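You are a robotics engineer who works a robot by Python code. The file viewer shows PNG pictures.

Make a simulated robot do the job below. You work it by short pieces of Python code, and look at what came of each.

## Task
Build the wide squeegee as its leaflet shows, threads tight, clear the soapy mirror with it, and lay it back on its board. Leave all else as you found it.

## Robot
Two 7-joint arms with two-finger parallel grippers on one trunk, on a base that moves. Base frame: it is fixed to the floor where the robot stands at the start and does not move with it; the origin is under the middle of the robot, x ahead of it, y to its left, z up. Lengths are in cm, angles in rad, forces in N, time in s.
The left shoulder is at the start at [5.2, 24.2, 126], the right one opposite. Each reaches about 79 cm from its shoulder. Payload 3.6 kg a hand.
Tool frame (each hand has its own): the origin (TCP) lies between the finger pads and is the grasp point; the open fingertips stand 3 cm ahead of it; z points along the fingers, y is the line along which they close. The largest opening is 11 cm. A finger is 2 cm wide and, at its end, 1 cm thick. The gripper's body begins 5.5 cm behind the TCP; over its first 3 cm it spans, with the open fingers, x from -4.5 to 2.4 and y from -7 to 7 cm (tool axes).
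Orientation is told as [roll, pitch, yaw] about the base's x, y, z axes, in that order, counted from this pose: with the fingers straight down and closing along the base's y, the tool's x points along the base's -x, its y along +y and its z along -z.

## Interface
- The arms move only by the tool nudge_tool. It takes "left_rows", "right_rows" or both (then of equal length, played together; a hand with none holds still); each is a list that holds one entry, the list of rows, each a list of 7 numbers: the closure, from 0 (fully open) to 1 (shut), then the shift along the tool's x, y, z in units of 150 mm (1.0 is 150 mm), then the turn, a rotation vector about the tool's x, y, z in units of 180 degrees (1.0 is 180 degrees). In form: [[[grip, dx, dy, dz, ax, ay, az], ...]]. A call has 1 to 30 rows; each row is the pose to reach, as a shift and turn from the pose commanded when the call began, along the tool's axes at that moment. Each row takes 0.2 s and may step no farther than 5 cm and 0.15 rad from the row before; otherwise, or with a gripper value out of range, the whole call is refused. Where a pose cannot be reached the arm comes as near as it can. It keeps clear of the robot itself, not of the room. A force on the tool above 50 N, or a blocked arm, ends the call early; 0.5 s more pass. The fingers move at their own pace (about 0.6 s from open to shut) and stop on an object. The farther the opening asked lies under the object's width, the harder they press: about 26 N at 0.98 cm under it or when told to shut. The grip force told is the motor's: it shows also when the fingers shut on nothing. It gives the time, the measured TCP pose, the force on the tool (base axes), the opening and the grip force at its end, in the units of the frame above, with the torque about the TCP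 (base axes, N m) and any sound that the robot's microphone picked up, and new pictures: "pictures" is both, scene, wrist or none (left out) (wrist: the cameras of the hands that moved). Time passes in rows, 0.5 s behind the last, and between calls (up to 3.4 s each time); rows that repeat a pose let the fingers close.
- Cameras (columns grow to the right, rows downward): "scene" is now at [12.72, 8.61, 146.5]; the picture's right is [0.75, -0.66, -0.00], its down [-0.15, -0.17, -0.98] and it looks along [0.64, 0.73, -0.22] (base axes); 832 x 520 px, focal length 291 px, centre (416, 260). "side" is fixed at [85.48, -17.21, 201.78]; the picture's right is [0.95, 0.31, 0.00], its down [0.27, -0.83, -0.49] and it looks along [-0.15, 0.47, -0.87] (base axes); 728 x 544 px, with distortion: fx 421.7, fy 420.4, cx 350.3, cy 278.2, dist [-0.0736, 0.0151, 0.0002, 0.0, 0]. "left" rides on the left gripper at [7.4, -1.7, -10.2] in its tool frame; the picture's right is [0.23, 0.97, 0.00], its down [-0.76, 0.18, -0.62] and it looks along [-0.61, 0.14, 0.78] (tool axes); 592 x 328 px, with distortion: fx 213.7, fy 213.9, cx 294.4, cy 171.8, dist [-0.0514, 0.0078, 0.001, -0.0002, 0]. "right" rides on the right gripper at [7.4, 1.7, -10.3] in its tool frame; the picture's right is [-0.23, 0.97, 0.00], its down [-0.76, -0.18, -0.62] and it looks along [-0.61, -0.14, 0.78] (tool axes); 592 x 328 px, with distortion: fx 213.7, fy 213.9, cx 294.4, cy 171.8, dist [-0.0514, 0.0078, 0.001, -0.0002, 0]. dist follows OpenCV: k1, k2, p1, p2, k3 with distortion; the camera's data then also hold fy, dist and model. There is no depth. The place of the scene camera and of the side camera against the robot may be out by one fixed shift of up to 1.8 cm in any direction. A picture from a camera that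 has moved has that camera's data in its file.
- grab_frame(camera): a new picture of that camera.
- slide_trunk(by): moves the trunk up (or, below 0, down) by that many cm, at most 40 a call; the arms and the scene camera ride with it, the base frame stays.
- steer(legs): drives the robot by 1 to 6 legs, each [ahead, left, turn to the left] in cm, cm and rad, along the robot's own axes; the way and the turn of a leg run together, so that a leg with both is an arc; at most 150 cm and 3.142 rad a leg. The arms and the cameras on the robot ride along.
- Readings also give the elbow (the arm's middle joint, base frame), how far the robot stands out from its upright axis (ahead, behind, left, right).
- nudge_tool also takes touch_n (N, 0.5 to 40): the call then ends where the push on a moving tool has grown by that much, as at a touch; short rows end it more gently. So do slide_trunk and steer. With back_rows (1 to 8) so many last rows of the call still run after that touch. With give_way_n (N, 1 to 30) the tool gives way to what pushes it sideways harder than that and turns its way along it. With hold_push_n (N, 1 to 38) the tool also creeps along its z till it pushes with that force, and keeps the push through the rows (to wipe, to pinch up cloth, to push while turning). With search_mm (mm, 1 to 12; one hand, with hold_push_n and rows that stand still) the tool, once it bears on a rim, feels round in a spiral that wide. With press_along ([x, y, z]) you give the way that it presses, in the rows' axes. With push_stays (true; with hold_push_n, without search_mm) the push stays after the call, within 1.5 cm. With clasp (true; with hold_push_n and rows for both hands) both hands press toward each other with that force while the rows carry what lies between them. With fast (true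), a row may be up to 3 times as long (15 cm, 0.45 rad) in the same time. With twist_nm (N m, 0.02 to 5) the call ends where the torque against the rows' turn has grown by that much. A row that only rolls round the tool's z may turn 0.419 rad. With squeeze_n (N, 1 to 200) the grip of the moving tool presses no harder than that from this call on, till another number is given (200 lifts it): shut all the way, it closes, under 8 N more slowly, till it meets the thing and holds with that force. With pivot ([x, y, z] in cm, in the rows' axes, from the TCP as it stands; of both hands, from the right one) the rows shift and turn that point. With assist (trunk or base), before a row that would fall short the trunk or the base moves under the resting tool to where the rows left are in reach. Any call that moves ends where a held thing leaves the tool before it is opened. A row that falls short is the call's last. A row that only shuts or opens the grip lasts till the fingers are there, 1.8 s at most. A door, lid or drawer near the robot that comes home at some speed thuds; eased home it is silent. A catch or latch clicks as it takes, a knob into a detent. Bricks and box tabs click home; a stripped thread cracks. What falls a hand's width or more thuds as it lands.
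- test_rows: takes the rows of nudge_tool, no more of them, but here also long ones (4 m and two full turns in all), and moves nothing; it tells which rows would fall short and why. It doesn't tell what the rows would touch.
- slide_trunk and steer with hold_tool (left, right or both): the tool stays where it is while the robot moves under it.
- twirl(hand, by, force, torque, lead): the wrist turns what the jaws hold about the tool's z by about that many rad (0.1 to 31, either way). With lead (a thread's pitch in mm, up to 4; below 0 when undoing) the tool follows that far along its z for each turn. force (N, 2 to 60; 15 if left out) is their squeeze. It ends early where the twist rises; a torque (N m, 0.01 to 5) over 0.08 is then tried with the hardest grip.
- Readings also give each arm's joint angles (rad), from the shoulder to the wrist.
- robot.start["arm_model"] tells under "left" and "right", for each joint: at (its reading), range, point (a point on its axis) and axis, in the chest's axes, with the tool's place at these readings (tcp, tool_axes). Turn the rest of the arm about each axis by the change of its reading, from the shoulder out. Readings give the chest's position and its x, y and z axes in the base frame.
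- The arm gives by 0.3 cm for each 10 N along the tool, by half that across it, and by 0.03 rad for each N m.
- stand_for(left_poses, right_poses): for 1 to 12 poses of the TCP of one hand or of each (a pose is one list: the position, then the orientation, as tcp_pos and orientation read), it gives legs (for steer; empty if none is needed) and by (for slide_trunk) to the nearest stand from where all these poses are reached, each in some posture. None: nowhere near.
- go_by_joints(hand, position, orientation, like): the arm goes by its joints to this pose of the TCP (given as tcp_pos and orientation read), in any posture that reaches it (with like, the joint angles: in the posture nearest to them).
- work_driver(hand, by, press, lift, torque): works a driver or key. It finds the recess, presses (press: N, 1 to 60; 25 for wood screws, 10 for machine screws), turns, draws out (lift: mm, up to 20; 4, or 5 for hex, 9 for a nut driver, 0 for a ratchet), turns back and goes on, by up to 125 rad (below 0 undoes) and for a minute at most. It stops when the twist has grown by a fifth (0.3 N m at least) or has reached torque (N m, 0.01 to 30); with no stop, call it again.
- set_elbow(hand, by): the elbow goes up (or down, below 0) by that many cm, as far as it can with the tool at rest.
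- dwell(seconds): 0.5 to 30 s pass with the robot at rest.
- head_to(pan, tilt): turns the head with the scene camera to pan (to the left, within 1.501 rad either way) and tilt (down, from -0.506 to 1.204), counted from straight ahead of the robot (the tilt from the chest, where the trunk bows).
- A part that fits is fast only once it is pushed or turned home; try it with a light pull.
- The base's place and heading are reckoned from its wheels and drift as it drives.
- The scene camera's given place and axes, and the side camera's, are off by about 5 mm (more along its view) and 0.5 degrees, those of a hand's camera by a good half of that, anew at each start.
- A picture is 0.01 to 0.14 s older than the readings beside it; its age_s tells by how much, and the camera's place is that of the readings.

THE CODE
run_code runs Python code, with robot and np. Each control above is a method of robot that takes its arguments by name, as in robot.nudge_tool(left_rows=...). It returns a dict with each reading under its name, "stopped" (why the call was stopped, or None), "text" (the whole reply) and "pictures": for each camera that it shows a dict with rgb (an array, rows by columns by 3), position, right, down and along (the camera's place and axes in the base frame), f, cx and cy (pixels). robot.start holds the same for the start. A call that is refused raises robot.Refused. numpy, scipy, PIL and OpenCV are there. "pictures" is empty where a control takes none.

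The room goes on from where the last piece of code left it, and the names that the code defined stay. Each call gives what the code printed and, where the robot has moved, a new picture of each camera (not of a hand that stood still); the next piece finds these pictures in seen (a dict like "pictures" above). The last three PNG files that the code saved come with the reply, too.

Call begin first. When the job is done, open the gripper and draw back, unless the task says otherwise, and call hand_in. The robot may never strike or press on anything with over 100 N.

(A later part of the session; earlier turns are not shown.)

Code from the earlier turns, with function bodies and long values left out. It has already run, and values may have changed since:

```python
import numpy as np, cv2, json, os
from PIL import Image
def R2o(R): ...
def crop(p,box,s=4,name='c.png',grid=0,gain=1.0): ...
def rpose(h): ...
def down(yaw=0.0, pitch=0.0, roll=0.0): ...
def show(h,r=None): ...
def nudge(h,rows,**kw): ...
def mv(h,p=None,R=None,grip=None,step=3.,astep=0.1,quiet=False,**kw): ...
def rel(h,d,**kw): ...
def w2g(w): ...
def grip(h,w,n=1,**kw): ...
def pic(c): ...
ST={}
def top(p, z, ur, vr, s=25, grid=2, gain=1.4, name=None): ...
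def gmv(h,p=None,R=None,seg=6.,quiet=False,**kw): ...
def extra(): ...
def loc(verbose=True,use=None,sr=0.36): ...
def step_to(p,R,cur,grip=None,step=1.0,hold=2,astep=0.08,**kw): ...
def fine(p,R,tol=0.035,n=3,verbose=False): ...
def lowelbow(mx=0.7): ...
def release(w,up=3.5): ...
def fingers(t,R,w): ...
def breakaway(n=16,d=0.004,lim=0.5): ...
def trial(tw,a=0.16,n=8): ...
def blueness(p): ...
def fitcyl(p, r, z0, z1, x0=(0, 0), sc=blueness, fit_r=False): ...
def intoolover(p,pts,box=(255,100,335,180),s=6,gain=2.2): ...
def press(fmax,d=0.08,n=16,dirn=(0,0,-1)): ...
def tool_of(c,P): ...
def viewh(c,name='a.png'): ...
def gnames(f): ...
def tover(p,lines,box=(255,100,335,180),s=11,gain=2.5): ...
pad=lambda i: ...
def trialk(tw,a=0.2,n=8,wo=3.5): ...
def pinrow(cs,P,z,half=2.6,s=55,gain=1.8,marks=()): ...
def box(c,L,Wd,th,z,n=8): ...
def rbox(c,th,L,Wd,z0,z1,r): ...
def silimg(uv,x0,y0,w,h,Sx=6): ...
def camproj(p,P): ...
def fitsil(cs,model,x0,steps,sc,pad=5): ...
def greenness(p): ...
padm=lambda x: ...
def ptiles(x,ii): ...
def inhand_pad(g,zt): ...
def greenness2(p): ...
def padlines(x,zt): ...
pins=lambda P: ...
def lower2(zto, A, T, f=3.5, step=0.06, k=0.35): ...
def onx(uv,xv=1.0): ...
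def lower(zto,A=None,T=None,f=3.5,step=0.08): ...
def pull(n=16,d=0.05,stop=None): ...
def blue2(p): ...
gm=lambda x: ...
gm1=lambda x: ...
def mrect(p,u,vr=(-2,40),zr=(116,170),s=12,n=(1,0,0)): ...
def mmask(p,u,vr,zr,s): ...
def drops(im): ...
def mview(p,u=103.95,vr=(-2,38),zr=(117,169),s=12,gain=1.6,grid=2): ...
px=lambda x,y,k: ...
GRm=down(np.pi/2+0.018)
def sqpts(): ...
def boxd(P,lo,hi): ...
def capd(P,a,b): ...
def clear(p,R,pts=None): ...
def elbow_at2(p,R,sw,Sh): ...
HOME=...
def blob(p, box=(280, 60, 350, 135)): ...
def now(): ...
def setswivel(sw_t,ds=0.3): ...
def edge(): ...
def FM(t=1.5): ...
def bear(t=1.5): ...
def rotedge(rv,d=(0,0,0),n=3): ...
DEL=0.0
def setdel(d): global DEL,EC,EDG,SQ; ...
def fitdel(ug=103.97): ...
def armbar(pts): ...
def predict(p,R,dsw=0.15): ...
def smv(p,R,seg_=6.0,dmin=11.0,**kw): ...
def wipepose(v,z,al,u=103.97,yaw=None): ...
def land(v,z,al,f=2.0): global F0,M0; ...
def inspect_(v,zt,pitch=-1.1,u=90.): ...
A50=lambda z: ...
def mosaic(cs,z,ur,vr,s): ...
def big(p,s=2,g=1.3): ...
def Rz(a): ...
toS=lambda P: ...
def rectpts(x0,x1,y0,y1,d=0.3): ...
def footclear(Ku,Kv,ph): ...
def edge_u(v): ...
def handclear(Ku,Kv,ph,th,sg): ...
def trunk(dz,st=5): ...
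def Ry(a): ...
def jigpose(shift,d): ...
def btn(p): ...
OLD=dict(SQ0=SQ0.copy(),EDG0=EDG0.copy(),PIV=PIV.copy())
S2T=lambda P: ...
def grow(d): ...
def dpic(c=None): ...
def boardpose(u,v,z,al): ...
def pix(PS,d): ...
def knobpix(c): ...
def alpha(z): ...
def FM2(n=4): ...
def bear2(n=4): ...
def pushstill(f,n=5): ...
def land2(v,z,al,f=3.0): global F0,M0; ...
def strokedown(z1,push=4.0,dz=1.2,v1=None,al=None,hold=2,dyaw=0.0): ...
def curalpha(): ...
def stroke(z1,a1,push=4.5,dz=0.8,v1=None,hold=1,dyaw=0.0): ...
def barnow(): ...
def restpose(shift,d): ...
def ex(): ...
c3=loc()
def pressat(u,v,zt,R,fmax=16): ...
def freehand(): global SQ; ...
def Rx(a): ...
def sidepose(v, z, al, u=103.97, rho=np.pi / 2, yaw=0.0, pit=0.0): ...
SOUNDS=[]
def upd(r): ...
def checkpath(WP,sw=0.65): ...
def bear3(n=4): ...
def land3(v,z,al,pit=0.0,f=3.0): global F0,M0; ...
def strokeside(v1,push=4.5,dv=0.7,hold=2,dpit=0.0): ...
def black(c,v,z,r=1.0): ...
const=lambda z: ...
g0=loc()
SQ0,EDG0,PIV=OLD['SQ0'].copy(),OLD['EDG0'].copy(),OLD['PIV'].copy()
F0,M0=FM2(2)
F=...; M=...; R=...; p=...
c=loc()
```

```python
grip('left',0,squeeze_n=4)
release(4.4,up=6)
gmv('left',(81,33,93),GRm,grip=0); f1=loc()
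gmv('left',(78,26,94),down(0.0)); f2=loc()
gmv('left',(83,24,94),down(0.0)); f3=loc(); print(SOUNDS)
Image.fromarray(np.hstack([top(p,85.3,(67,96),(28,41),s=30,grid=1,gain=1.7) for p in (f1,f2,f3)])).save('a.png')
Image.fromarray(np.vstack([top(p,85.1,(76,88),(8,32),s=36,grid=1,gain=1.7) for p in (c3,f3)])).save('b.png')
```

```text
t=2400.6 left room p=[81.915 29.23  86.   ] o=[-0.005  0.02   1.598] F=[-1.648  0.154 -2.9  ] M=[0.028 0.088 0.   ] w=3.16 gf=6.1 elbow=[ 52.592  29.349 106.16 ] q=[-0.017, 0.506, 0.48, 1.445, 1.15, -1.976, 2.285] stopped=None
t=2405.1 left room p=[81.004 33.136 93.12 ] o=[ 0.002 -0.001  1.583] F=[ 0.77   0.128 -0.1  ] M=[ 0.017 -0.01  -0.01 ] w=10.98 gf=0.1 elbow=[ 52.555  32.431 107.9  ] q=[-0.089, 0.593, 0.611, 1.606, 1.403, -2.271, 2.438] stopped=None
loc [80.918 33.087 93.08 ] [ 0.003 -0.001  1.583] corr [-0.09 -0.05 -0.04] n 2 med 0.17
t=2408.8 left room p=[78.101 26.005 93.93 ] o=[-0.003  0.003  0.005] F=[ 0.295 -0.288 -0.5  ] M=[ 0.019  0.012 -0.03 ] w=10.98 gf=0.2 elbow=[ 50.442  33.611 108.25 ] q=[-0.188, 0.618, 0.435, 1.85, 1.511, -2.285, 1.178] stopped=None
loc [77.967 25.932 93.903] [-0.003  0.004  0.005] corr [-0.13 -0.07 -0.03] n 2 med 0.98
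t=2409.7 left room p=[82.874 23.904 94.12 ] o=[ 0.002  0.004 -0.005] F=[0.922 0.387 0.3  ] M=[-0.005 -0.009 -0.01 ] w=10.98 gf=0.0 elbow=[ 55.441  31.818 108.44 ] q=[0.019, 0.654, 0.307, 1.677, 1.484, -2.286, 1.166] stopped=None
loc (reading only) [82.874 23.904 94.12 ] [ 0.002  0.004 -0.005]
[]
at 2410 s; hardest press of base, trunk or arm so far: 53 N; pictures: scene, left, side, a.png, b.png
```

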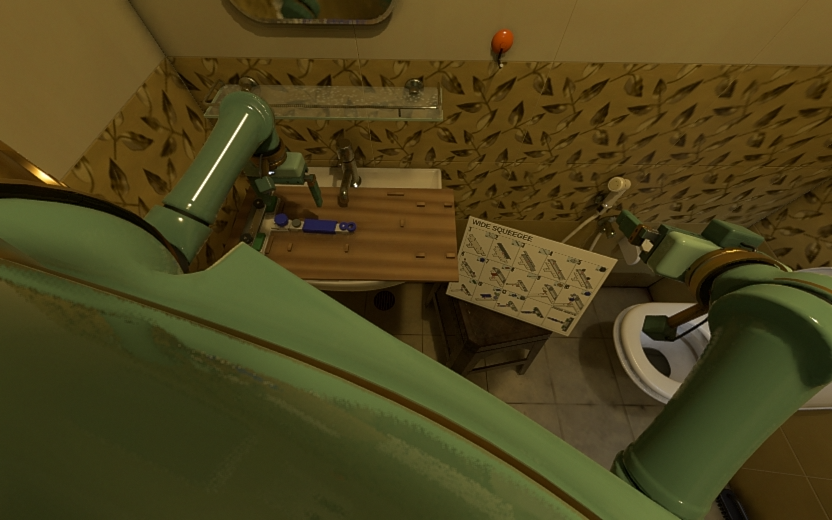

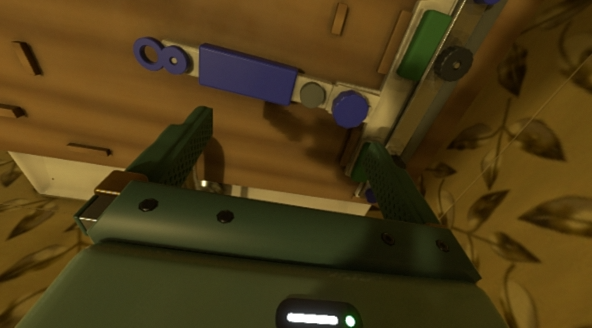

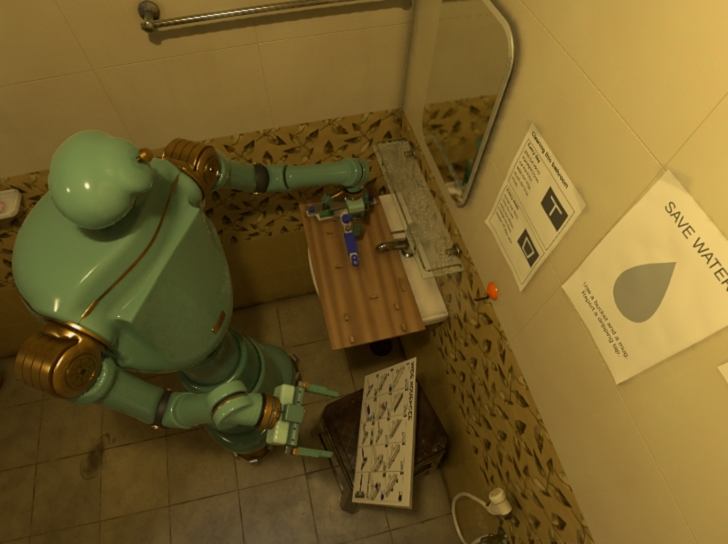

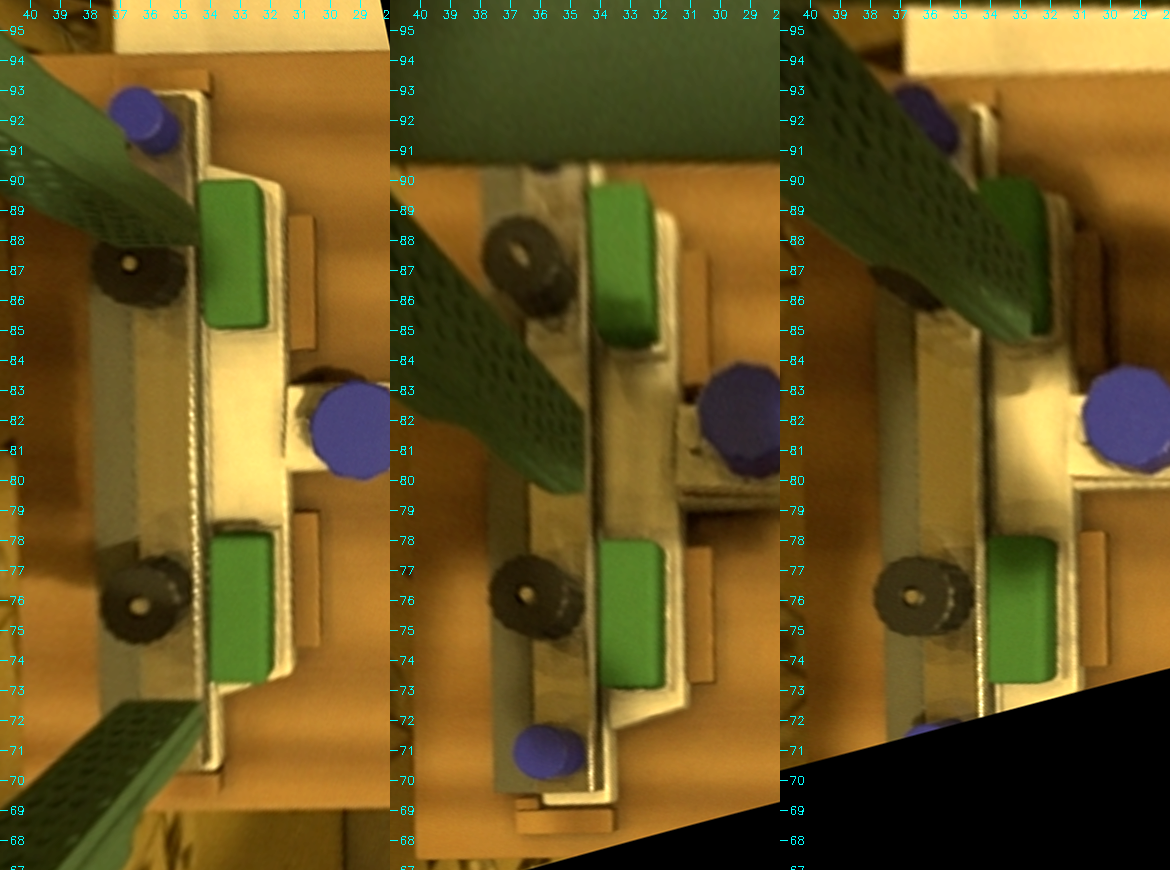

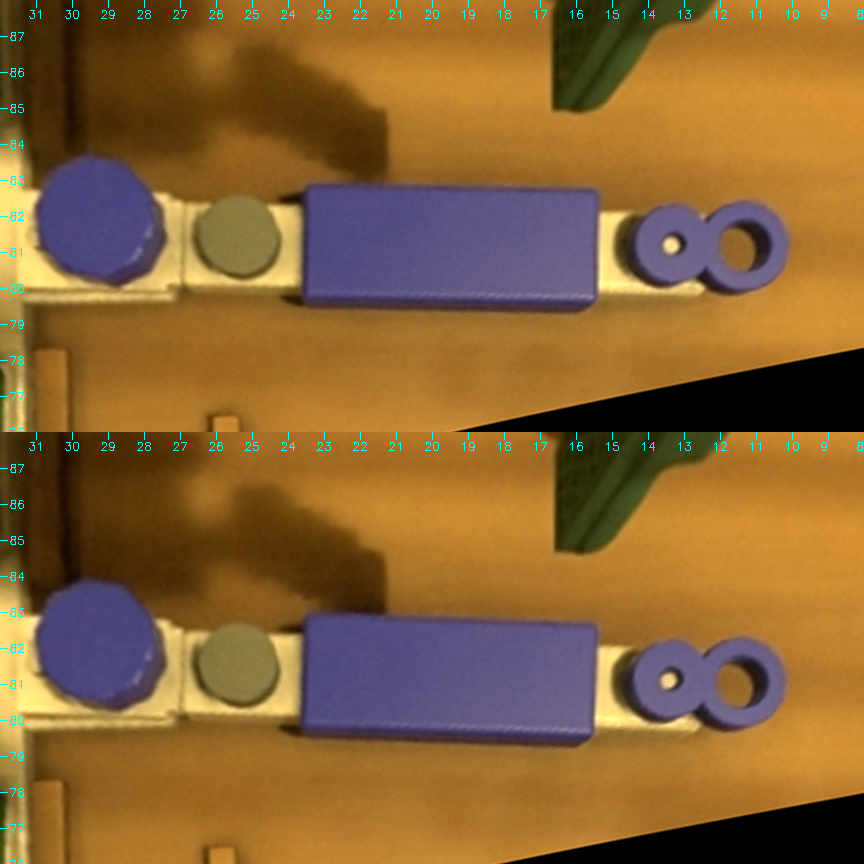

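```python
gmv('left',(81.76,28.87,92),GRm,grip=w2g(4.4))
c=fine((81.76,28.87,90),GRm,tol=0.06,n=2)
step_to(np.array([81.76,28.87,88.15]),GRm,c['tcp'],step=0.25,touch_n=5); k0=loc()
grip('left',0,squeeze_n=8); grip('left',0,squeeze_n=200); k1=loc(False)
F0,M0=FM2(2); y0=R2o(rpose('left')[1])[2]
for i in range(8):
    r=nudge('left',[[1.0,0,0,0,0,0,float(0.012*(j+1)/np.pi)] for j in range(2)]+[[1.0,0,0,0,0,0,float(0.024/np.pi)]]); F,M=FM2(1)
    print(i,'turned %.3f'%(y0-R2o(rpose('left')[1])[2]),'Mz %.2f'%(M-M0)[2],'F',(F-F0).round(1),ST['left_gripper_width'])
    if abs((M-M0)[2])>0.33: break
k2=loc(False)
Image.fromarray(np.hstack([crop(x,(220,60,380,220),4,None,gain=2.0,grid=20) for x in (k1,k2)])).save('a.png')
```

```text
t=2413.4 left room p=[81.796 28.731 91.91 ] o=[-0.01   0.     1.592] F=[-0.021  0.36  -0.3  ] M=[ 0.002 -0.036  0.02 ] w=5.58 gf=0.0 elbow=[ 52.909  29.454 106.02 ] q=[-0.009, 0.517, 0.536, 1.623, 1.312, -2.278, 2.491] stopped=None
fine [81.789 28.956 90.09 ] [0.006 0.001 1.592] err [-0.029 -0.086 -0.09 ] [ 0.001 -0.006 -0.003]
loc (reading only) [81.797 28.812 88.07 ] [-0.002  0.     1.592]
t=2419.3 left room p=[81.802 28.82  88.12 ] o=[-0.009 -0.002  1.591] F=[0.166 0.482 0.9  ] M=[-0.004  0.014  0.03 ] w=2.9 gf=6.3 elbow=[ 52.561  29.02  105.86 ] q=[-0.012, 0.497, 0.503, 1.525, 1.182, -2.096, 2.36] stopped=None
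t=2419.8 left room p=[81.811 28.815 88.12 ] o=[-0.009 -0.002  1.591] F=[-1.785  0.119  0.2  ] M=[0.001 0.022 0.01 ] w=2.85 gf=25.8 elbow=[ 52.561  29.02  105.86 ] q=[-0.012, 0.497, 0.503, 1.525, 1.182, -2.096, 2.36] stopped=None
0 turned 0.021 Mz 0.20 F [-0.7  0.9 -0.2] 2.85
1 turned 0.044 Mz 0.19 F [-3.4 -0.6  0.4] 2.85
2 turned 0.070 Mz 0.17 F [-2.9  0.7 -0.3] 2.85
3 turned 0.094 Mz 0.19 F [-1.   0.4 -1.5] 2.85
4 turned 0.118 Mz 0.16 F [-2.3 -0.7 -1.4] 2.85
5 turned 0.147 Mz 0.17 F [-0.4  0.7 -0. ] 2.85
6 turned 0.164 Mz 0.19 F [-0.5  0.3 -1.4] 2.85
7 turned 0.187 Mz 0.14 F [-0.5 -0.5 -1.2] 2.85
at 2431 s; hardest press of base, trunk or arm so far: 53 N; pictures: scene, left, side, a.png
```

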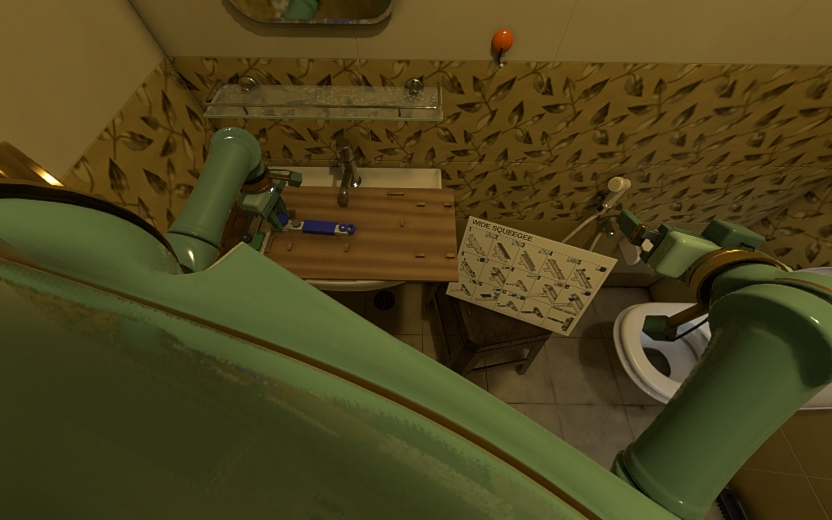

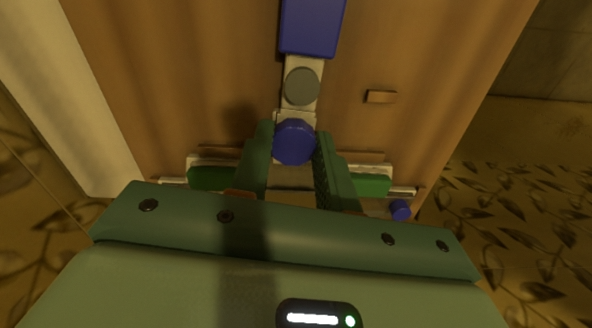

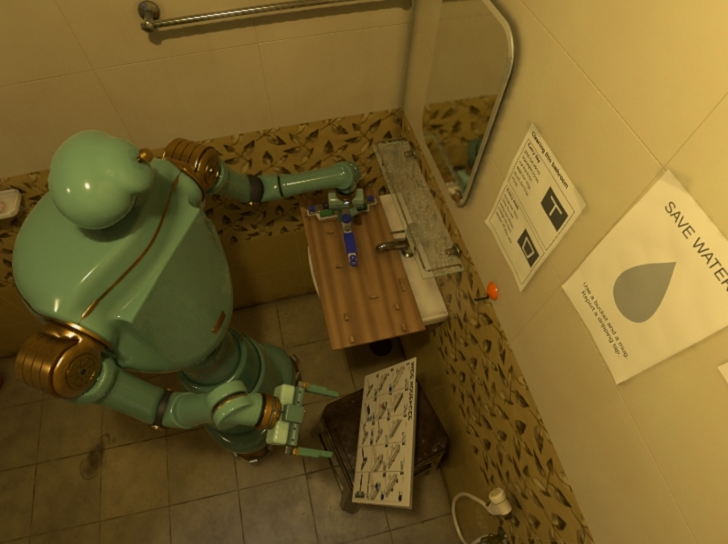

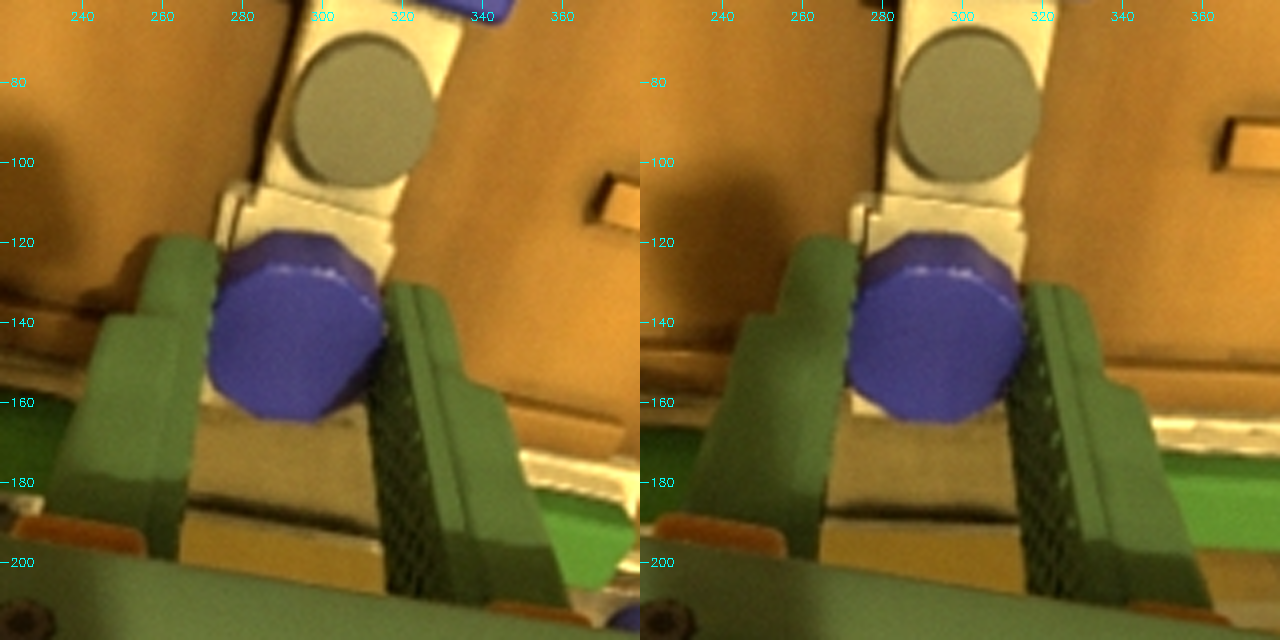

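```python
import inspect
from PIL import Image
a=pic('left'); s=pic('side'); c=pic('scene')
Image.fromarray(big(a,2,1.2)).save('a.png')
Image.fromarray(big(s,2,1.1)).save('b.png')
Image.fromarray(big(c,2,1.1)).save('c.png')
print(ST['text'])
print(robot.start['text'][:3000])
```

```text
t: 2430.5
left_tcp_pos: [56.03, 66.22, 88.12]
left_orientation: [-0.002, 0.002, 1.934]
left_force: [-0.8, -1.0, 0.2]
left_mean force: [-1.12, -1.26, -0.63]
left_moment: [-0.03, 0.0, 0.14]
left_gripper_width: 2.85
left_finger_force: 25.9
left_joint angles: [-0.024, 0.527, 0.475, 1.52, 1.213, -2.08, 2.192]
left_elbow: [30.21, 52.35, 106.39]
right_tcp_pos: [73.99, -3.89, 111.71]
right_orientation: [0.075, -1.031, 0.153]
right_force: [-0.1, 0.1, -0.2]
right_mean force: [0.01, 0.1, -0.42]
right_moment: [0.02, 0.0, -0.02]
right_gripper_width: 10.99
right_finger_force: 0.1
right_joint angles: [0.161, -0.021, -0.159, 2.293, 0.552, -1.641, 0.487]
right_elbow: [37.08, -11.52, 102.03]
trunk travel left (down, up): [-44.2, 32.1]
robot x, y, heading: [26.6, 11.19, 0.007]
stands out: [51.6, 28.2, 60.0, 29.6]
chest position: [28.23, 11.47, 132.82]
chest axes: [[0.9987, 0.0107, -0.0507], [-0.0108, 0.9999, -0.0002], [0.0507, 0.0007, 0.9987]]
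head pan, tilt: [0.552, 1.052]
hardest press of base, trunk or arm so far: 53 N
stops so far: 2
t: 0.0
left_tcp_pos: [46.42, 47.65, 140.35]
left_orientation: [0.0, -0.001, 0.146]
left_force: [0.4, -0.2, -0.1]
left_moment: [0.03, 0.02, 0.02]
left_gripper_width: 10.99
left_finger_force: 0.0
left_joint angles: [2.295, 0.052, 1.456, 0.763, -0.15, 2.861, 1.03]
left_elbow: [29.74, 29.07, 144.83]
right_tcp_pos: [45.16, -13.44, 130.81]
right_orientation: [0.0, -0.001, -0.001]
right_force: [-0.6, -1.2, 0.3]
right_moment: [0.02, -0.01, -0.03]
right_gripper_width: 10.99
right_finger_force: 0.1
right_joint angles: [2.367, 0.475, -1.82, 1.508, -1.681, 2.112, -2.869]
right_elbow: [27.64, -36.04, 144.31]
trunk travel left (down, up): [-37.5, 38.8]
robot x, y, heading: [0.29, 0.37, -0.0]
stands out: [52.3, 32.4, 54.7, 43.1]
chest position: [3.29, -0.08, 126.22]
chest axes: [[0.996, 0.0, -0.0892], [0.0, 1.0, -0.0001], [0.0892, 0.0001, 0.996]]
head pan, tilt: [0.852, 0.222]
at 2431 s; hardest press of base, trunk or arm so far: 53 N; pictures: a.png, b.png, c.png
```

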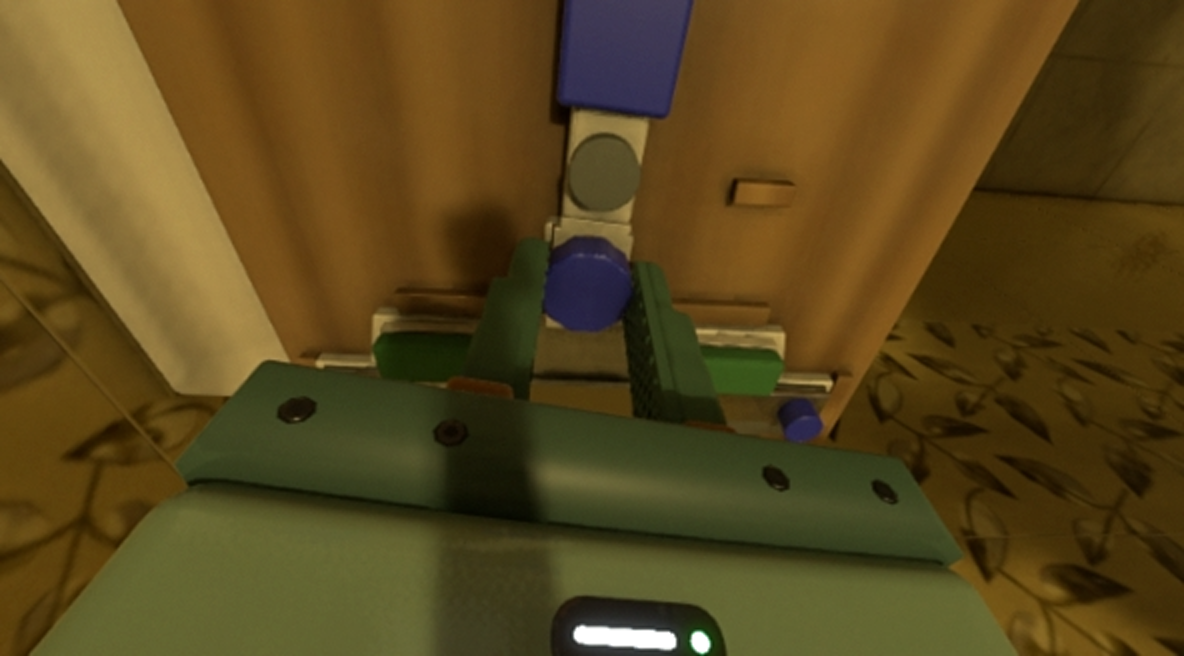

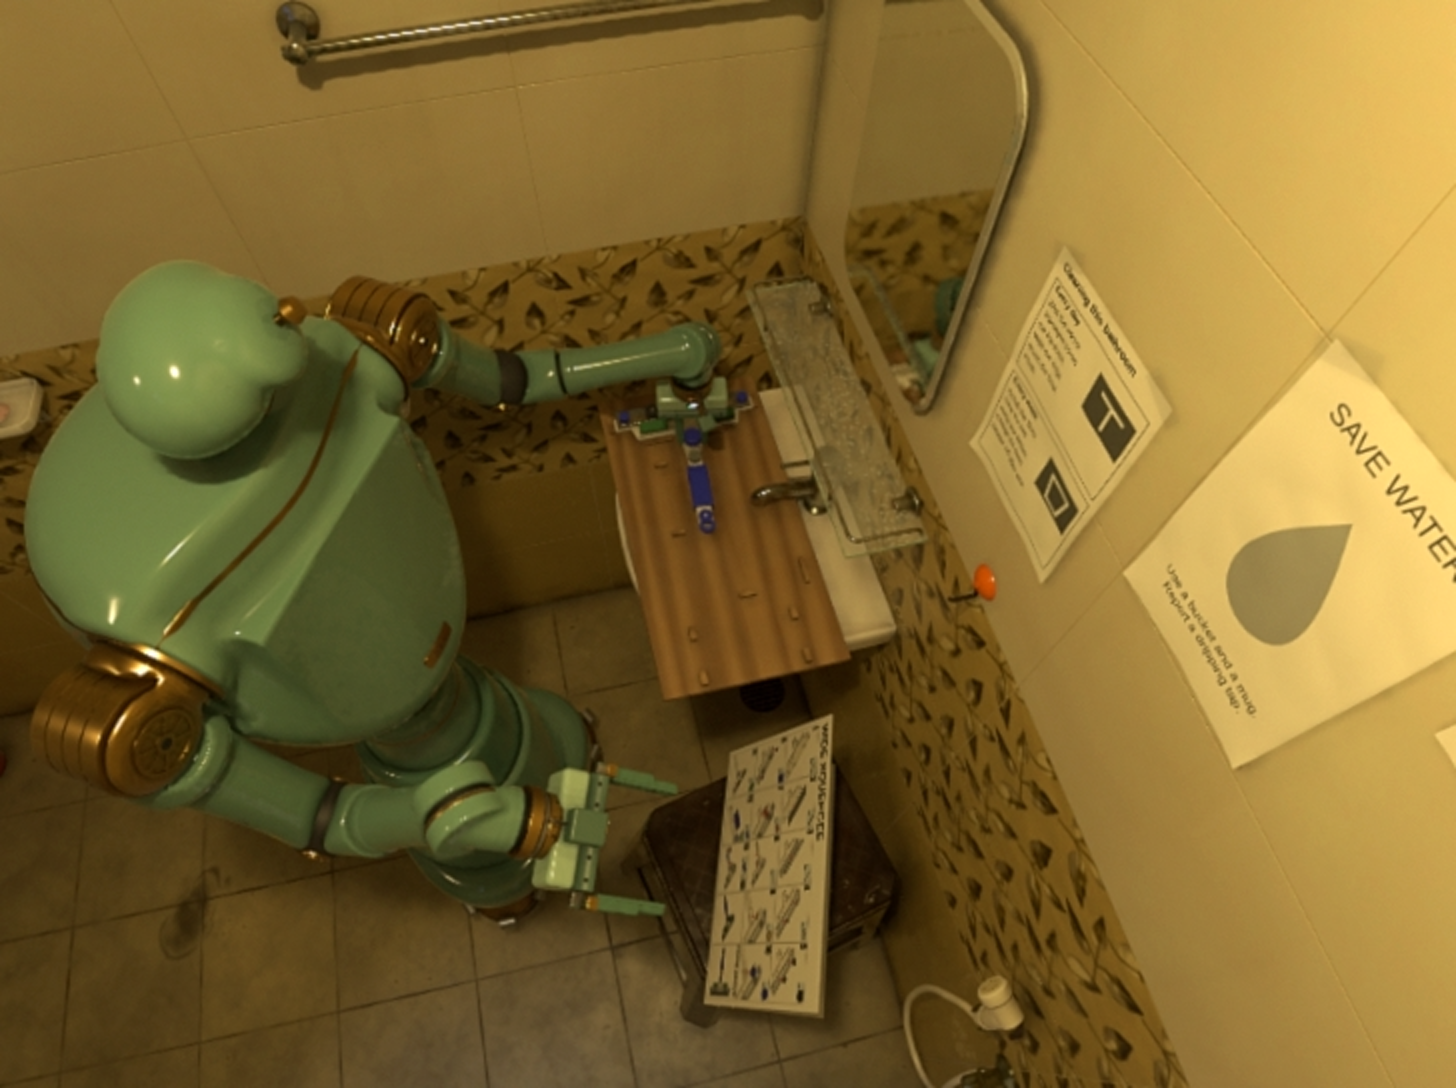

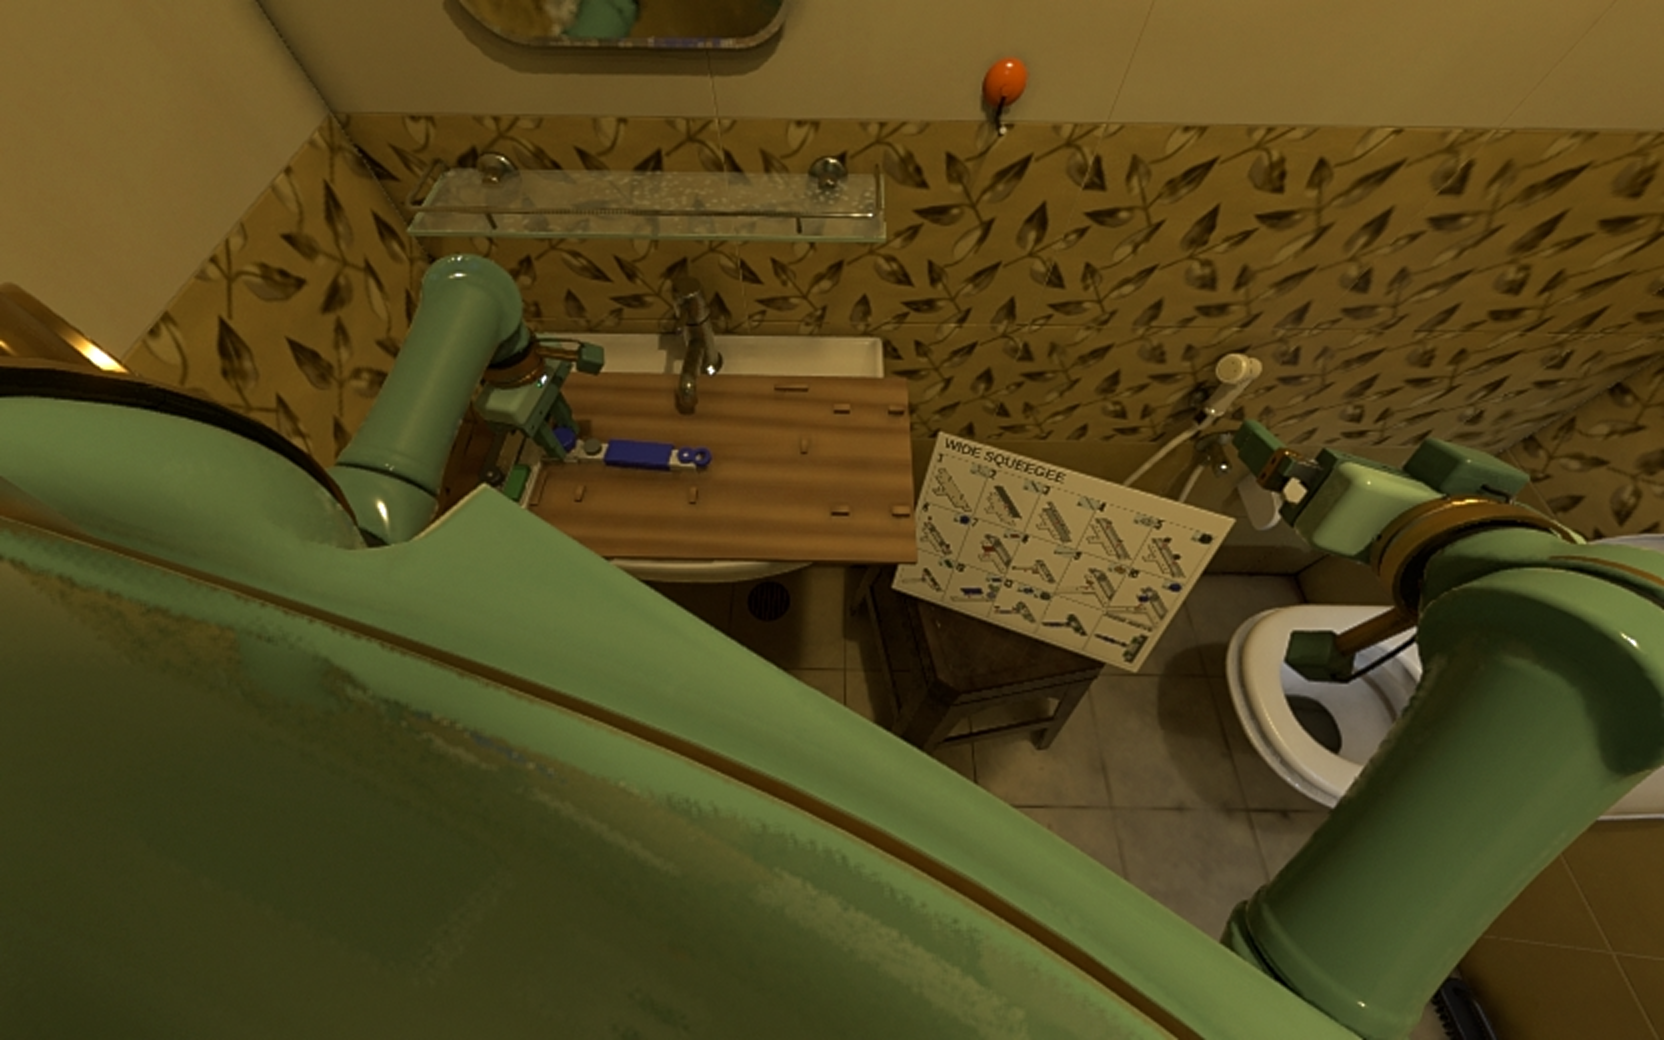

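```python
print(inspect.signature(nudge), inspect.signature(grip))
def turnstep(da,n=2,**kw):
    rows=[[1.0,0,0,0,0,0,da*(i+1)/n/np.pi] for i in range(n)]
    r=nudge('left',rows,**kw)
    p,R=rpose('left')
    print('yaw %.3f'%ST['left_orientation'][2],'M',ST['left_moment'],'F',ST['left_force'],'w',ST['left_gripper_width'],'z',p.round(2),extra()[:100])
    return r
for i in range(4):
    turnstep(0.06,twist_nm=0.2)
    if abs(ST['left_moment'][2])>0.33: break
a2=pic('left')
Image.fromarray(np.hstack([big(a,2,1.2)[:, 250:950],big(a2,2,1.2)[:, 250:950]])).save('a.png')
```

```text
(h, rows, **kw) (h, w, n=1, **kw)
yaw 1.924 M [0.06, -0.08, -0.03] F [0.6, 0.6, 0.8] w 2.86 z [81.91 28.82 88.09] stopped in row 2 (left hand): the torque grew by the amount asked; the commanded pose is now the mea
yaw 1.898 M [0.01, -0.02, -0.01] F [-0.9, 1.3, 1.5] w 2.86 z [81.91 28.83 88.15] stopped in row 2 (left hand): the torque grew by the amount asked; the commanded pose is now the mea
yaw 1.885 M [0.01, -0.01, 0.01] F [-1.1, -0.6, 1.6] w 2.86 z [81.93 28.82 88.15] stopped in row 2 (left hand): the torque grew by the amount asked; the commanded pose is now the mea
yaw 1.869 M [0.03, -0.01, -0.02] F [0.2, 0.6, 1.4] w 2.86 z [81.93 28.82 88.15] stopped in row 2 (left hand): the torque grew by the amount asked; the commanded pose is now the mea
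at 2434 s; hardest press of base, trunk or arm so far: 53 N; pictures: scene, left, side, a.png
```

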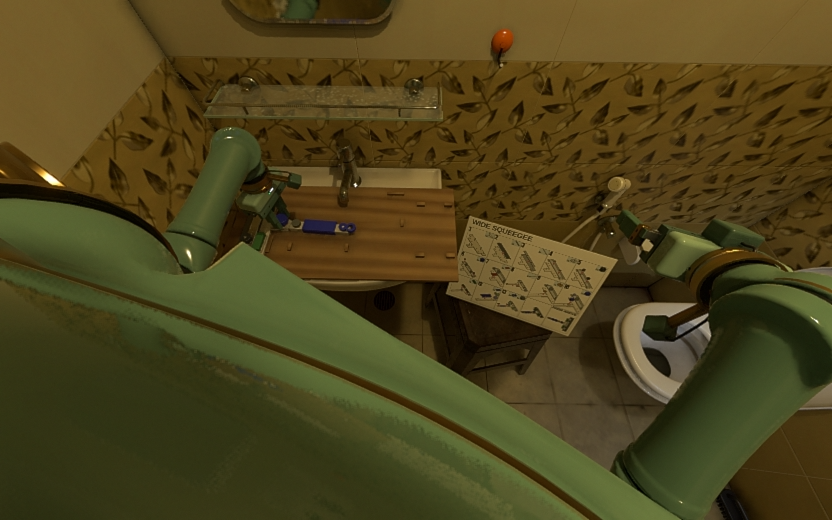

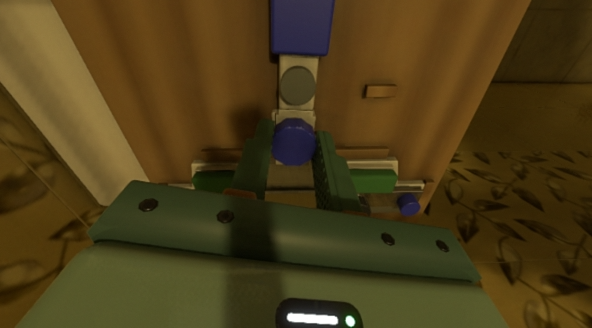

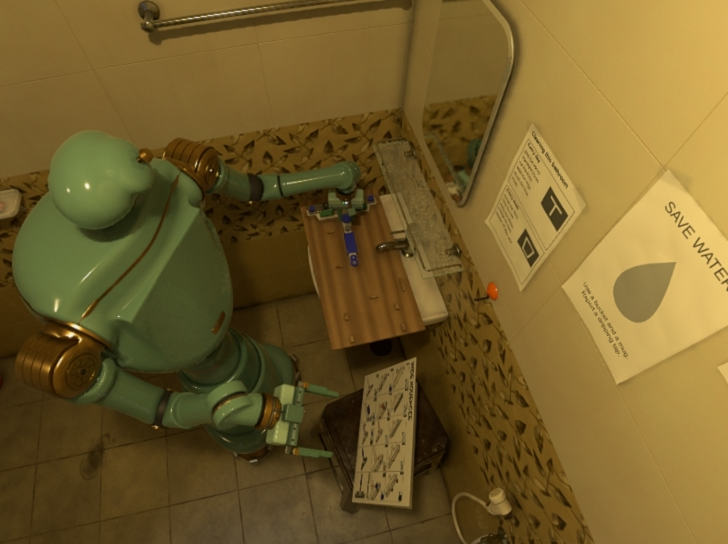

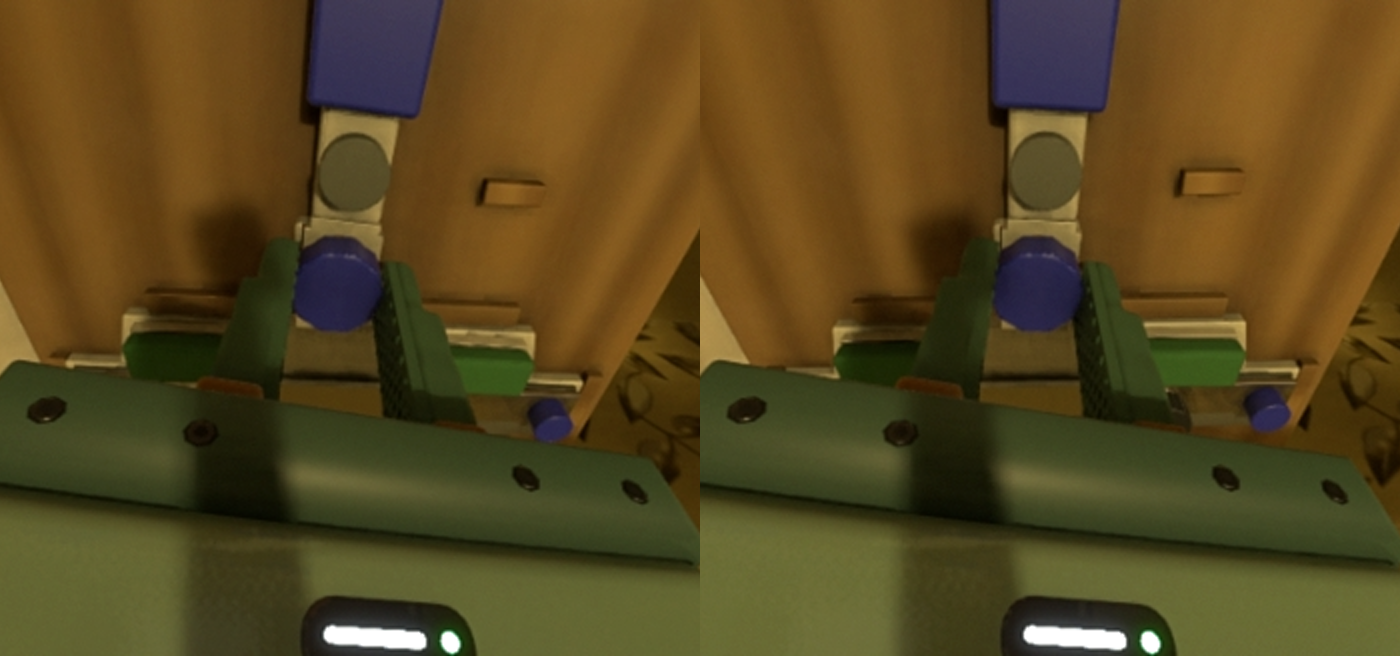

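```python
for i in range(4):
    turnstep(0.03,n=3,twist_nm=0.38)
    if ST['stopped'] or abs(ST['left_moment'][2])>0.33: break
for i in range(2):
    upd(robot.dwell(seconds=1.5)); print(ST['left_orientation'],ST['left_moment'])
a3=pic('left')
Image.fromarray(np.hstack([big(a2,3,1.4)[150:750, 500:1300],big(a3,3,1.4)[150:750, 500:1300]])).save('a.png')
```

```text
yaw 1.857 M [0.0, -0.01, 0.26] F [-0.7, 0.8, -0.8] w 2.86 z [81.92 28.83 88.15] 
yaw 1.827 M [0.03, -0.01, 0.35] F [-0.9, 0.1, -0.7] w 2.86 z [81.91 28.83 88.15] 
[-0.003, 0.004, 1.819] [0.02, -0.02, 0.13]
[-0.003, 0.004, 1.819] [0.02, -0.02, 0.11]
at 2438 s; hardest press of base, trunk or arm so far: 53 N; pictures: scene, side, a.png
```

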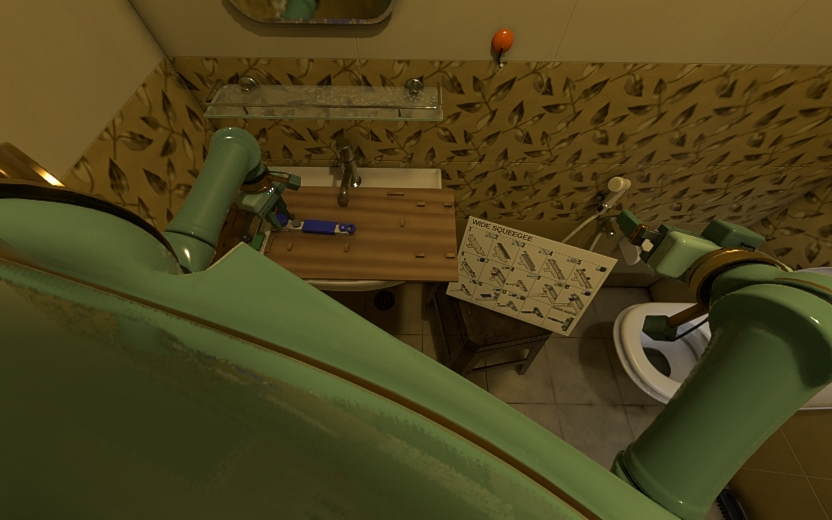

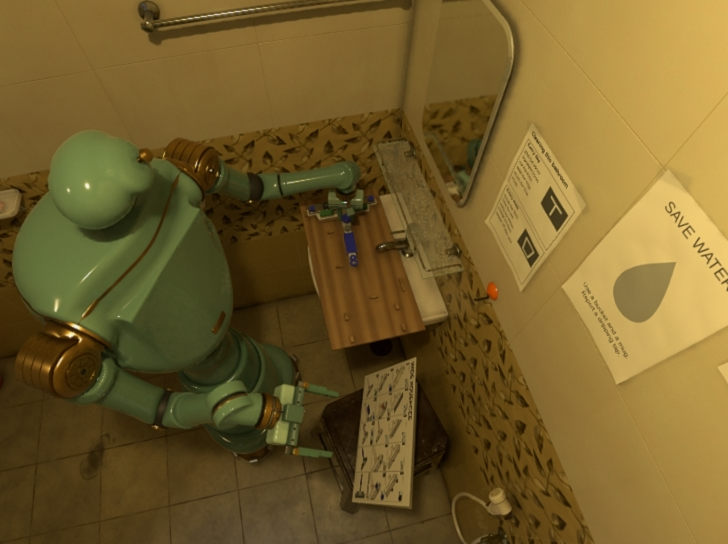

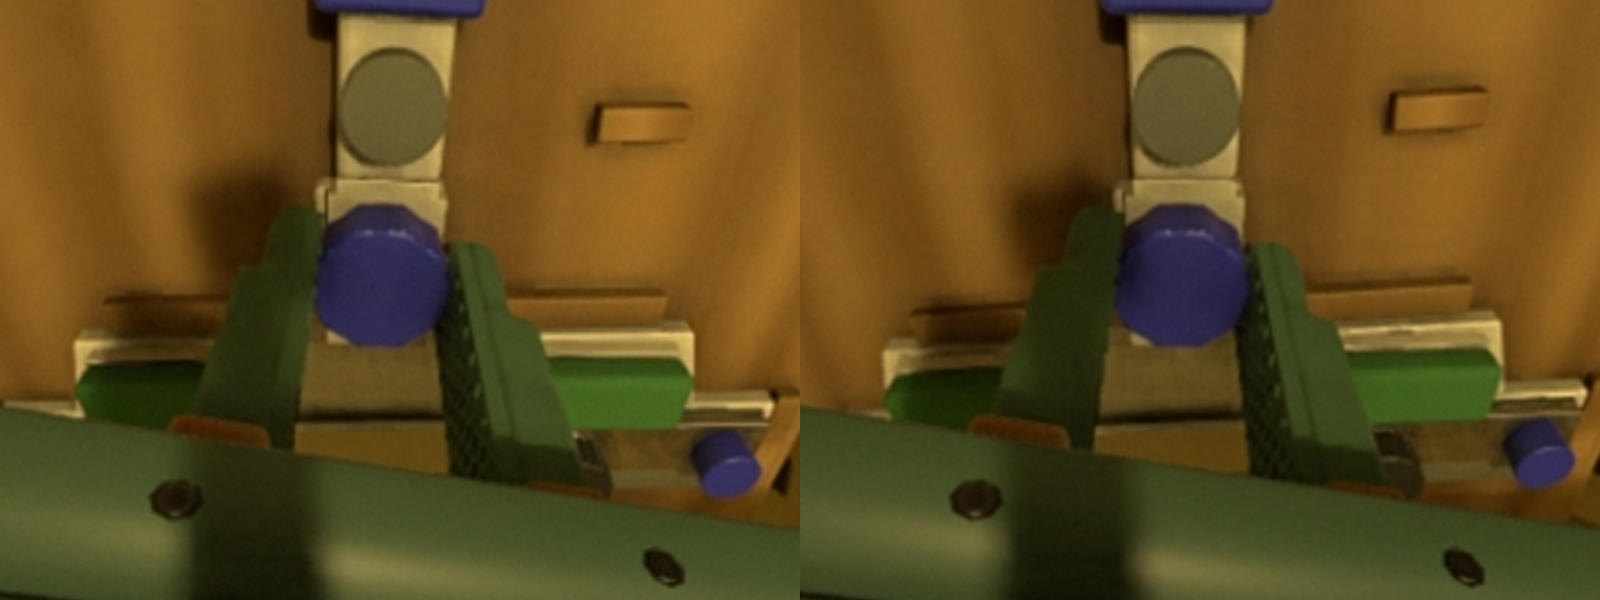

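```python
nudge('left',[[1.0,0,0,0,0,0,-0.004/np.pi]]); print(ST['left_moment'],ST['left_force'])
grip('left',0,squeeze_n=4); print(ST['left_moment'],ST['left_force'],ST['left_gripper_width'],ST['left_finger_force'])
release(4.4,up=6); show('left'); ex()
a=pic('left'); Image.fromarray(big(a,2,1.3)).save('a.png')
print(SOUNDS)
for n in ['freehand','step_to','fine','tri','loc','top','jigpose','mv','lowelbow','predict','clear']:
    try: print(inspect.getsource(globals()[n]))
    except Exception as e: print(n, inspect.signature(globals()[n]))
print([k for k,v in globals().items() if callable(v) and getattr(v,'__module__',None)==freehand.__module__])
```

```text
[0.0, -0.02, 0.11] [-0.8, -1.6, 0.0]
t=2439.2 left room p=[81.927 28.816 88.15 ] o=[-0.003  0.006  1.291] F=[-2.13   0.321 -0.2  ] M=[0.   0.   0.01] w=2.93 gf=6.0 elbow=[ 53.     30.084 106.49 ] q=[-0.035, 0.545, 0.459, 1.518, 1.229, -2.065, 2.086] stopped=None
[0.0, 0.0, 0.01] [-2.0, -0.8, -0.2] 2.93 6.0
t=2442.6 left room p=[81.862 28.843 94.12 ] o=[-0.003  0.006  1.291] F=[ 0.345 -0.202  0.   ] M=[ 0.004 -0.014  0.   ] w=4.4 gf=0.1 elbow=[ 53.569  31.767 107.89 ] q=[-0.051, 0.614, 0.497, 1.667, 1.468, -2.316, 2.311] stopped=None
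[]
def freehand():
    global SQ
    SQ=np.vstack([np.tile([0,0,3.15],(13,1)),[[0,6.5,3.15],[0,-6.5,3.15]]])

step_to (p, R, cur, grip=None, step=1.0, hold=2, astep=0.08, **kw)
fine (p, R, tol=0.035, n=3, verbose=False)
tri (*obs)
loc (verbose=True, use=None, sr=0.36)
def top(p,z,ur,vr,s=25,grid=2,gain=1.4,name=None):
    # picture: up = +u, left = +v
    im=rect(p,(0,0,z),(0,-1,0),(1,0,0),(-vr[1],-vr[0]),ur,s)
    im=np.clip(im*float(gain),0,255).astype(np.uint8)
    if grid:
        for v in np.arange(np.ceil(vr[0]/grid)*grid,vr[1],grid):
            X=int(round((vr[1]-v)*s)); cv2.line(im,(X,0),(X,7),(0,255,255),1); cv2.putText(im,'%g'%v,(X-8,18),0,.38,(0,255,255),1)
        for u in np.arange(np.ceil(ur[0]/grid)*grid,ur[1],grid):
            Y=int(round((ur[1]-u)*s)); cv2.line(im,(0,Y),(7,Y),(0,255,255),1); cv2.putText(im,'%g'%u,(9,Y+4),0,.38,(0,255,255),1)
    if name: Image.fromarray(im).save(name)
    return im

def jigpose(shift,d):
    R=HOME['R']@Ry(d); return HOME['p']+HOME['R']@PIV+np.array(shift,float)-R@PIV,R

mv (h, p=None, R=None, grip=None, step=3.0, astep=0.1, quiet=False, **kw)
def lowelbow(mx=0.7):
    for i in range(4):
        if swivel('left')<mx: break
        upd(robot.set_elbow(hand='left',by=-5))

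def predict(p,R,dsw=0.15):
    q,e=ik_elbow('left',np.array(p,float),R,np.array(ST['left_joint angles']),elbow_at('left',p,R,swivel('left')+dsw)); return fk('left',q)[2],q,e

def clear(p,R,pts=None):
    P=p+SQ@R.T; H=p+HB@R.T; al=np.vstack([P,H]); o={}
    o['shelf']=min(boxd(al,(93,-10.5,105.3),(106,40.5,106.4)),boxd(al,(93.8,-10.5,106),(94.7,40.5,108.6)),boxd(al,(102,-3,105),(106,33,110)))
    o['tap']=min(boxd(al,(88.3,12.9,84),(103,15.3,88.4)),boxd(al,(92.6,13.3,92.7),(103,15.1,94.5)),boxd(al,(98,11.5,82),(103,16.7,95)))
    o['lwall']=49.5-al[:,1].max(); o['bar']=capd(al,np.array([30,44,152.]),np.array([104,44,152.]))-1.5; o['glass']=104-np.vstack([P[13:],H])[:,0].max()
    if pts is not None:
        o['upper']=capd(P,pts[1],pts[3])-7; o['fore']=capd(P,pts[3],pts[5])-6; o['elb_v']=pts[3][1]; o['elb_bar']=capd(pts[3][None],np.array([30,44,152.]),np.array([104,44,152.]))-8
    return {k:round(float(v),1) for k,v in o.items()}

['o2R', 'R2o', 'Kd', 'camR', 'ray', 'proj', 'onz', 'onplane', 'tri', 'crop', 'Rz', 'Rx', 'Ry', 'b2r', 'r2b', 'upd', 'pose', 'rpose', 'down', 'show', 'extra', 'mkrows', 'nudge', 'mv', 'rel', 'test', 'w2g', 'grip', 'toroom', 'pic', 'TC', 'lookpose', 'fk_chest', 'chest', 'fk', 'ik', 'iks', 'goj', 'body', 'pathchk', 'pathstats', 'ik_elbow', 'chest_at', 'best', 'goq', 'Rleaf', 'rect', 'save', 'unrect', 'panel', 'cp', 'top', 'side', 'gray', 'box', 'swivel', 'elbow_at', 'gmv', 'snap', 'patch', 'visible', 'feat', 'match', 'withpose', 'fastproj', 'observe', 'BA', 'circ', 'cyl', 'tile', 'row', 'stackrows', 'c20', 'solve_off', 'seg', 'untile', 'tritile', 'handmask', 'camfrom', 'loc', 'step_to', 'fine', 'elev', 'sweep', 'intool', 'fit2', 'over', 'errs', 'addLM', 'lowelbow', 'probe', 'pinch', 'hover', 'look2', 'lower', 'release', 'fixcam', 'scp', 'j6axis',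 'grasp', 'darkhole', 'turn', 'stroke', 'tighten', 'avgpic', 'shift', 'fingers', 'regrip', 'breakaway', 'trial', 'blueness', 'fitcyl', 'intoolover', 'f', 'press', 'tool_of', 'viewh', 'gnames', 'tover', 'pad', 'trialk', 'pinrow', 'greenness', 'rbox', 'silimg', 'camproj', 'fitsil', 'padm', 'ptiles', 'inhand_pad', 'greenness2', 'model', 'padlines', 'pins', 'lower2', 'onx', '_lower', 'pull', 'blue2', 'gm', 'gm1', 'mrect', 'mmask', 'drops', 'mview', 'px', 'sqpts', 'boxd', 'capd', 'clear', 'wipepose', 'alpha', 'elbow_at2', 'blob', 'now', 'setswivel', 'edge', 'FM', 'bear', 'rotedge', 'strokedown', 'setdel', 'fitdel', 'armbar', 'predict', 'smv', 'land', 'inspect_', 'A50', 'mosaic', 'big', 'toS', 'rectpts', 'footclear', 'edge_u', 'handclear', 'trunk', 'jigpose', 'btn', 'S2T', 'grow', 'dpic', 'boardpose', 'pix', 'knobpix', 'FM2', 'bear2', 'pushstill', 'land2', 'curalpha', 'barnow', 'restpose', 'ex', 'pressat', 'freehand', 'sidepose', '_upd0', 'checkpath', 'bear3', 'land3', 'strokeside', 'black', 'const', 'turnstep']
at 2443 s; hardest press of base, trunk or arm so far: 53 N; pictures: scene, left, side, a.png
```

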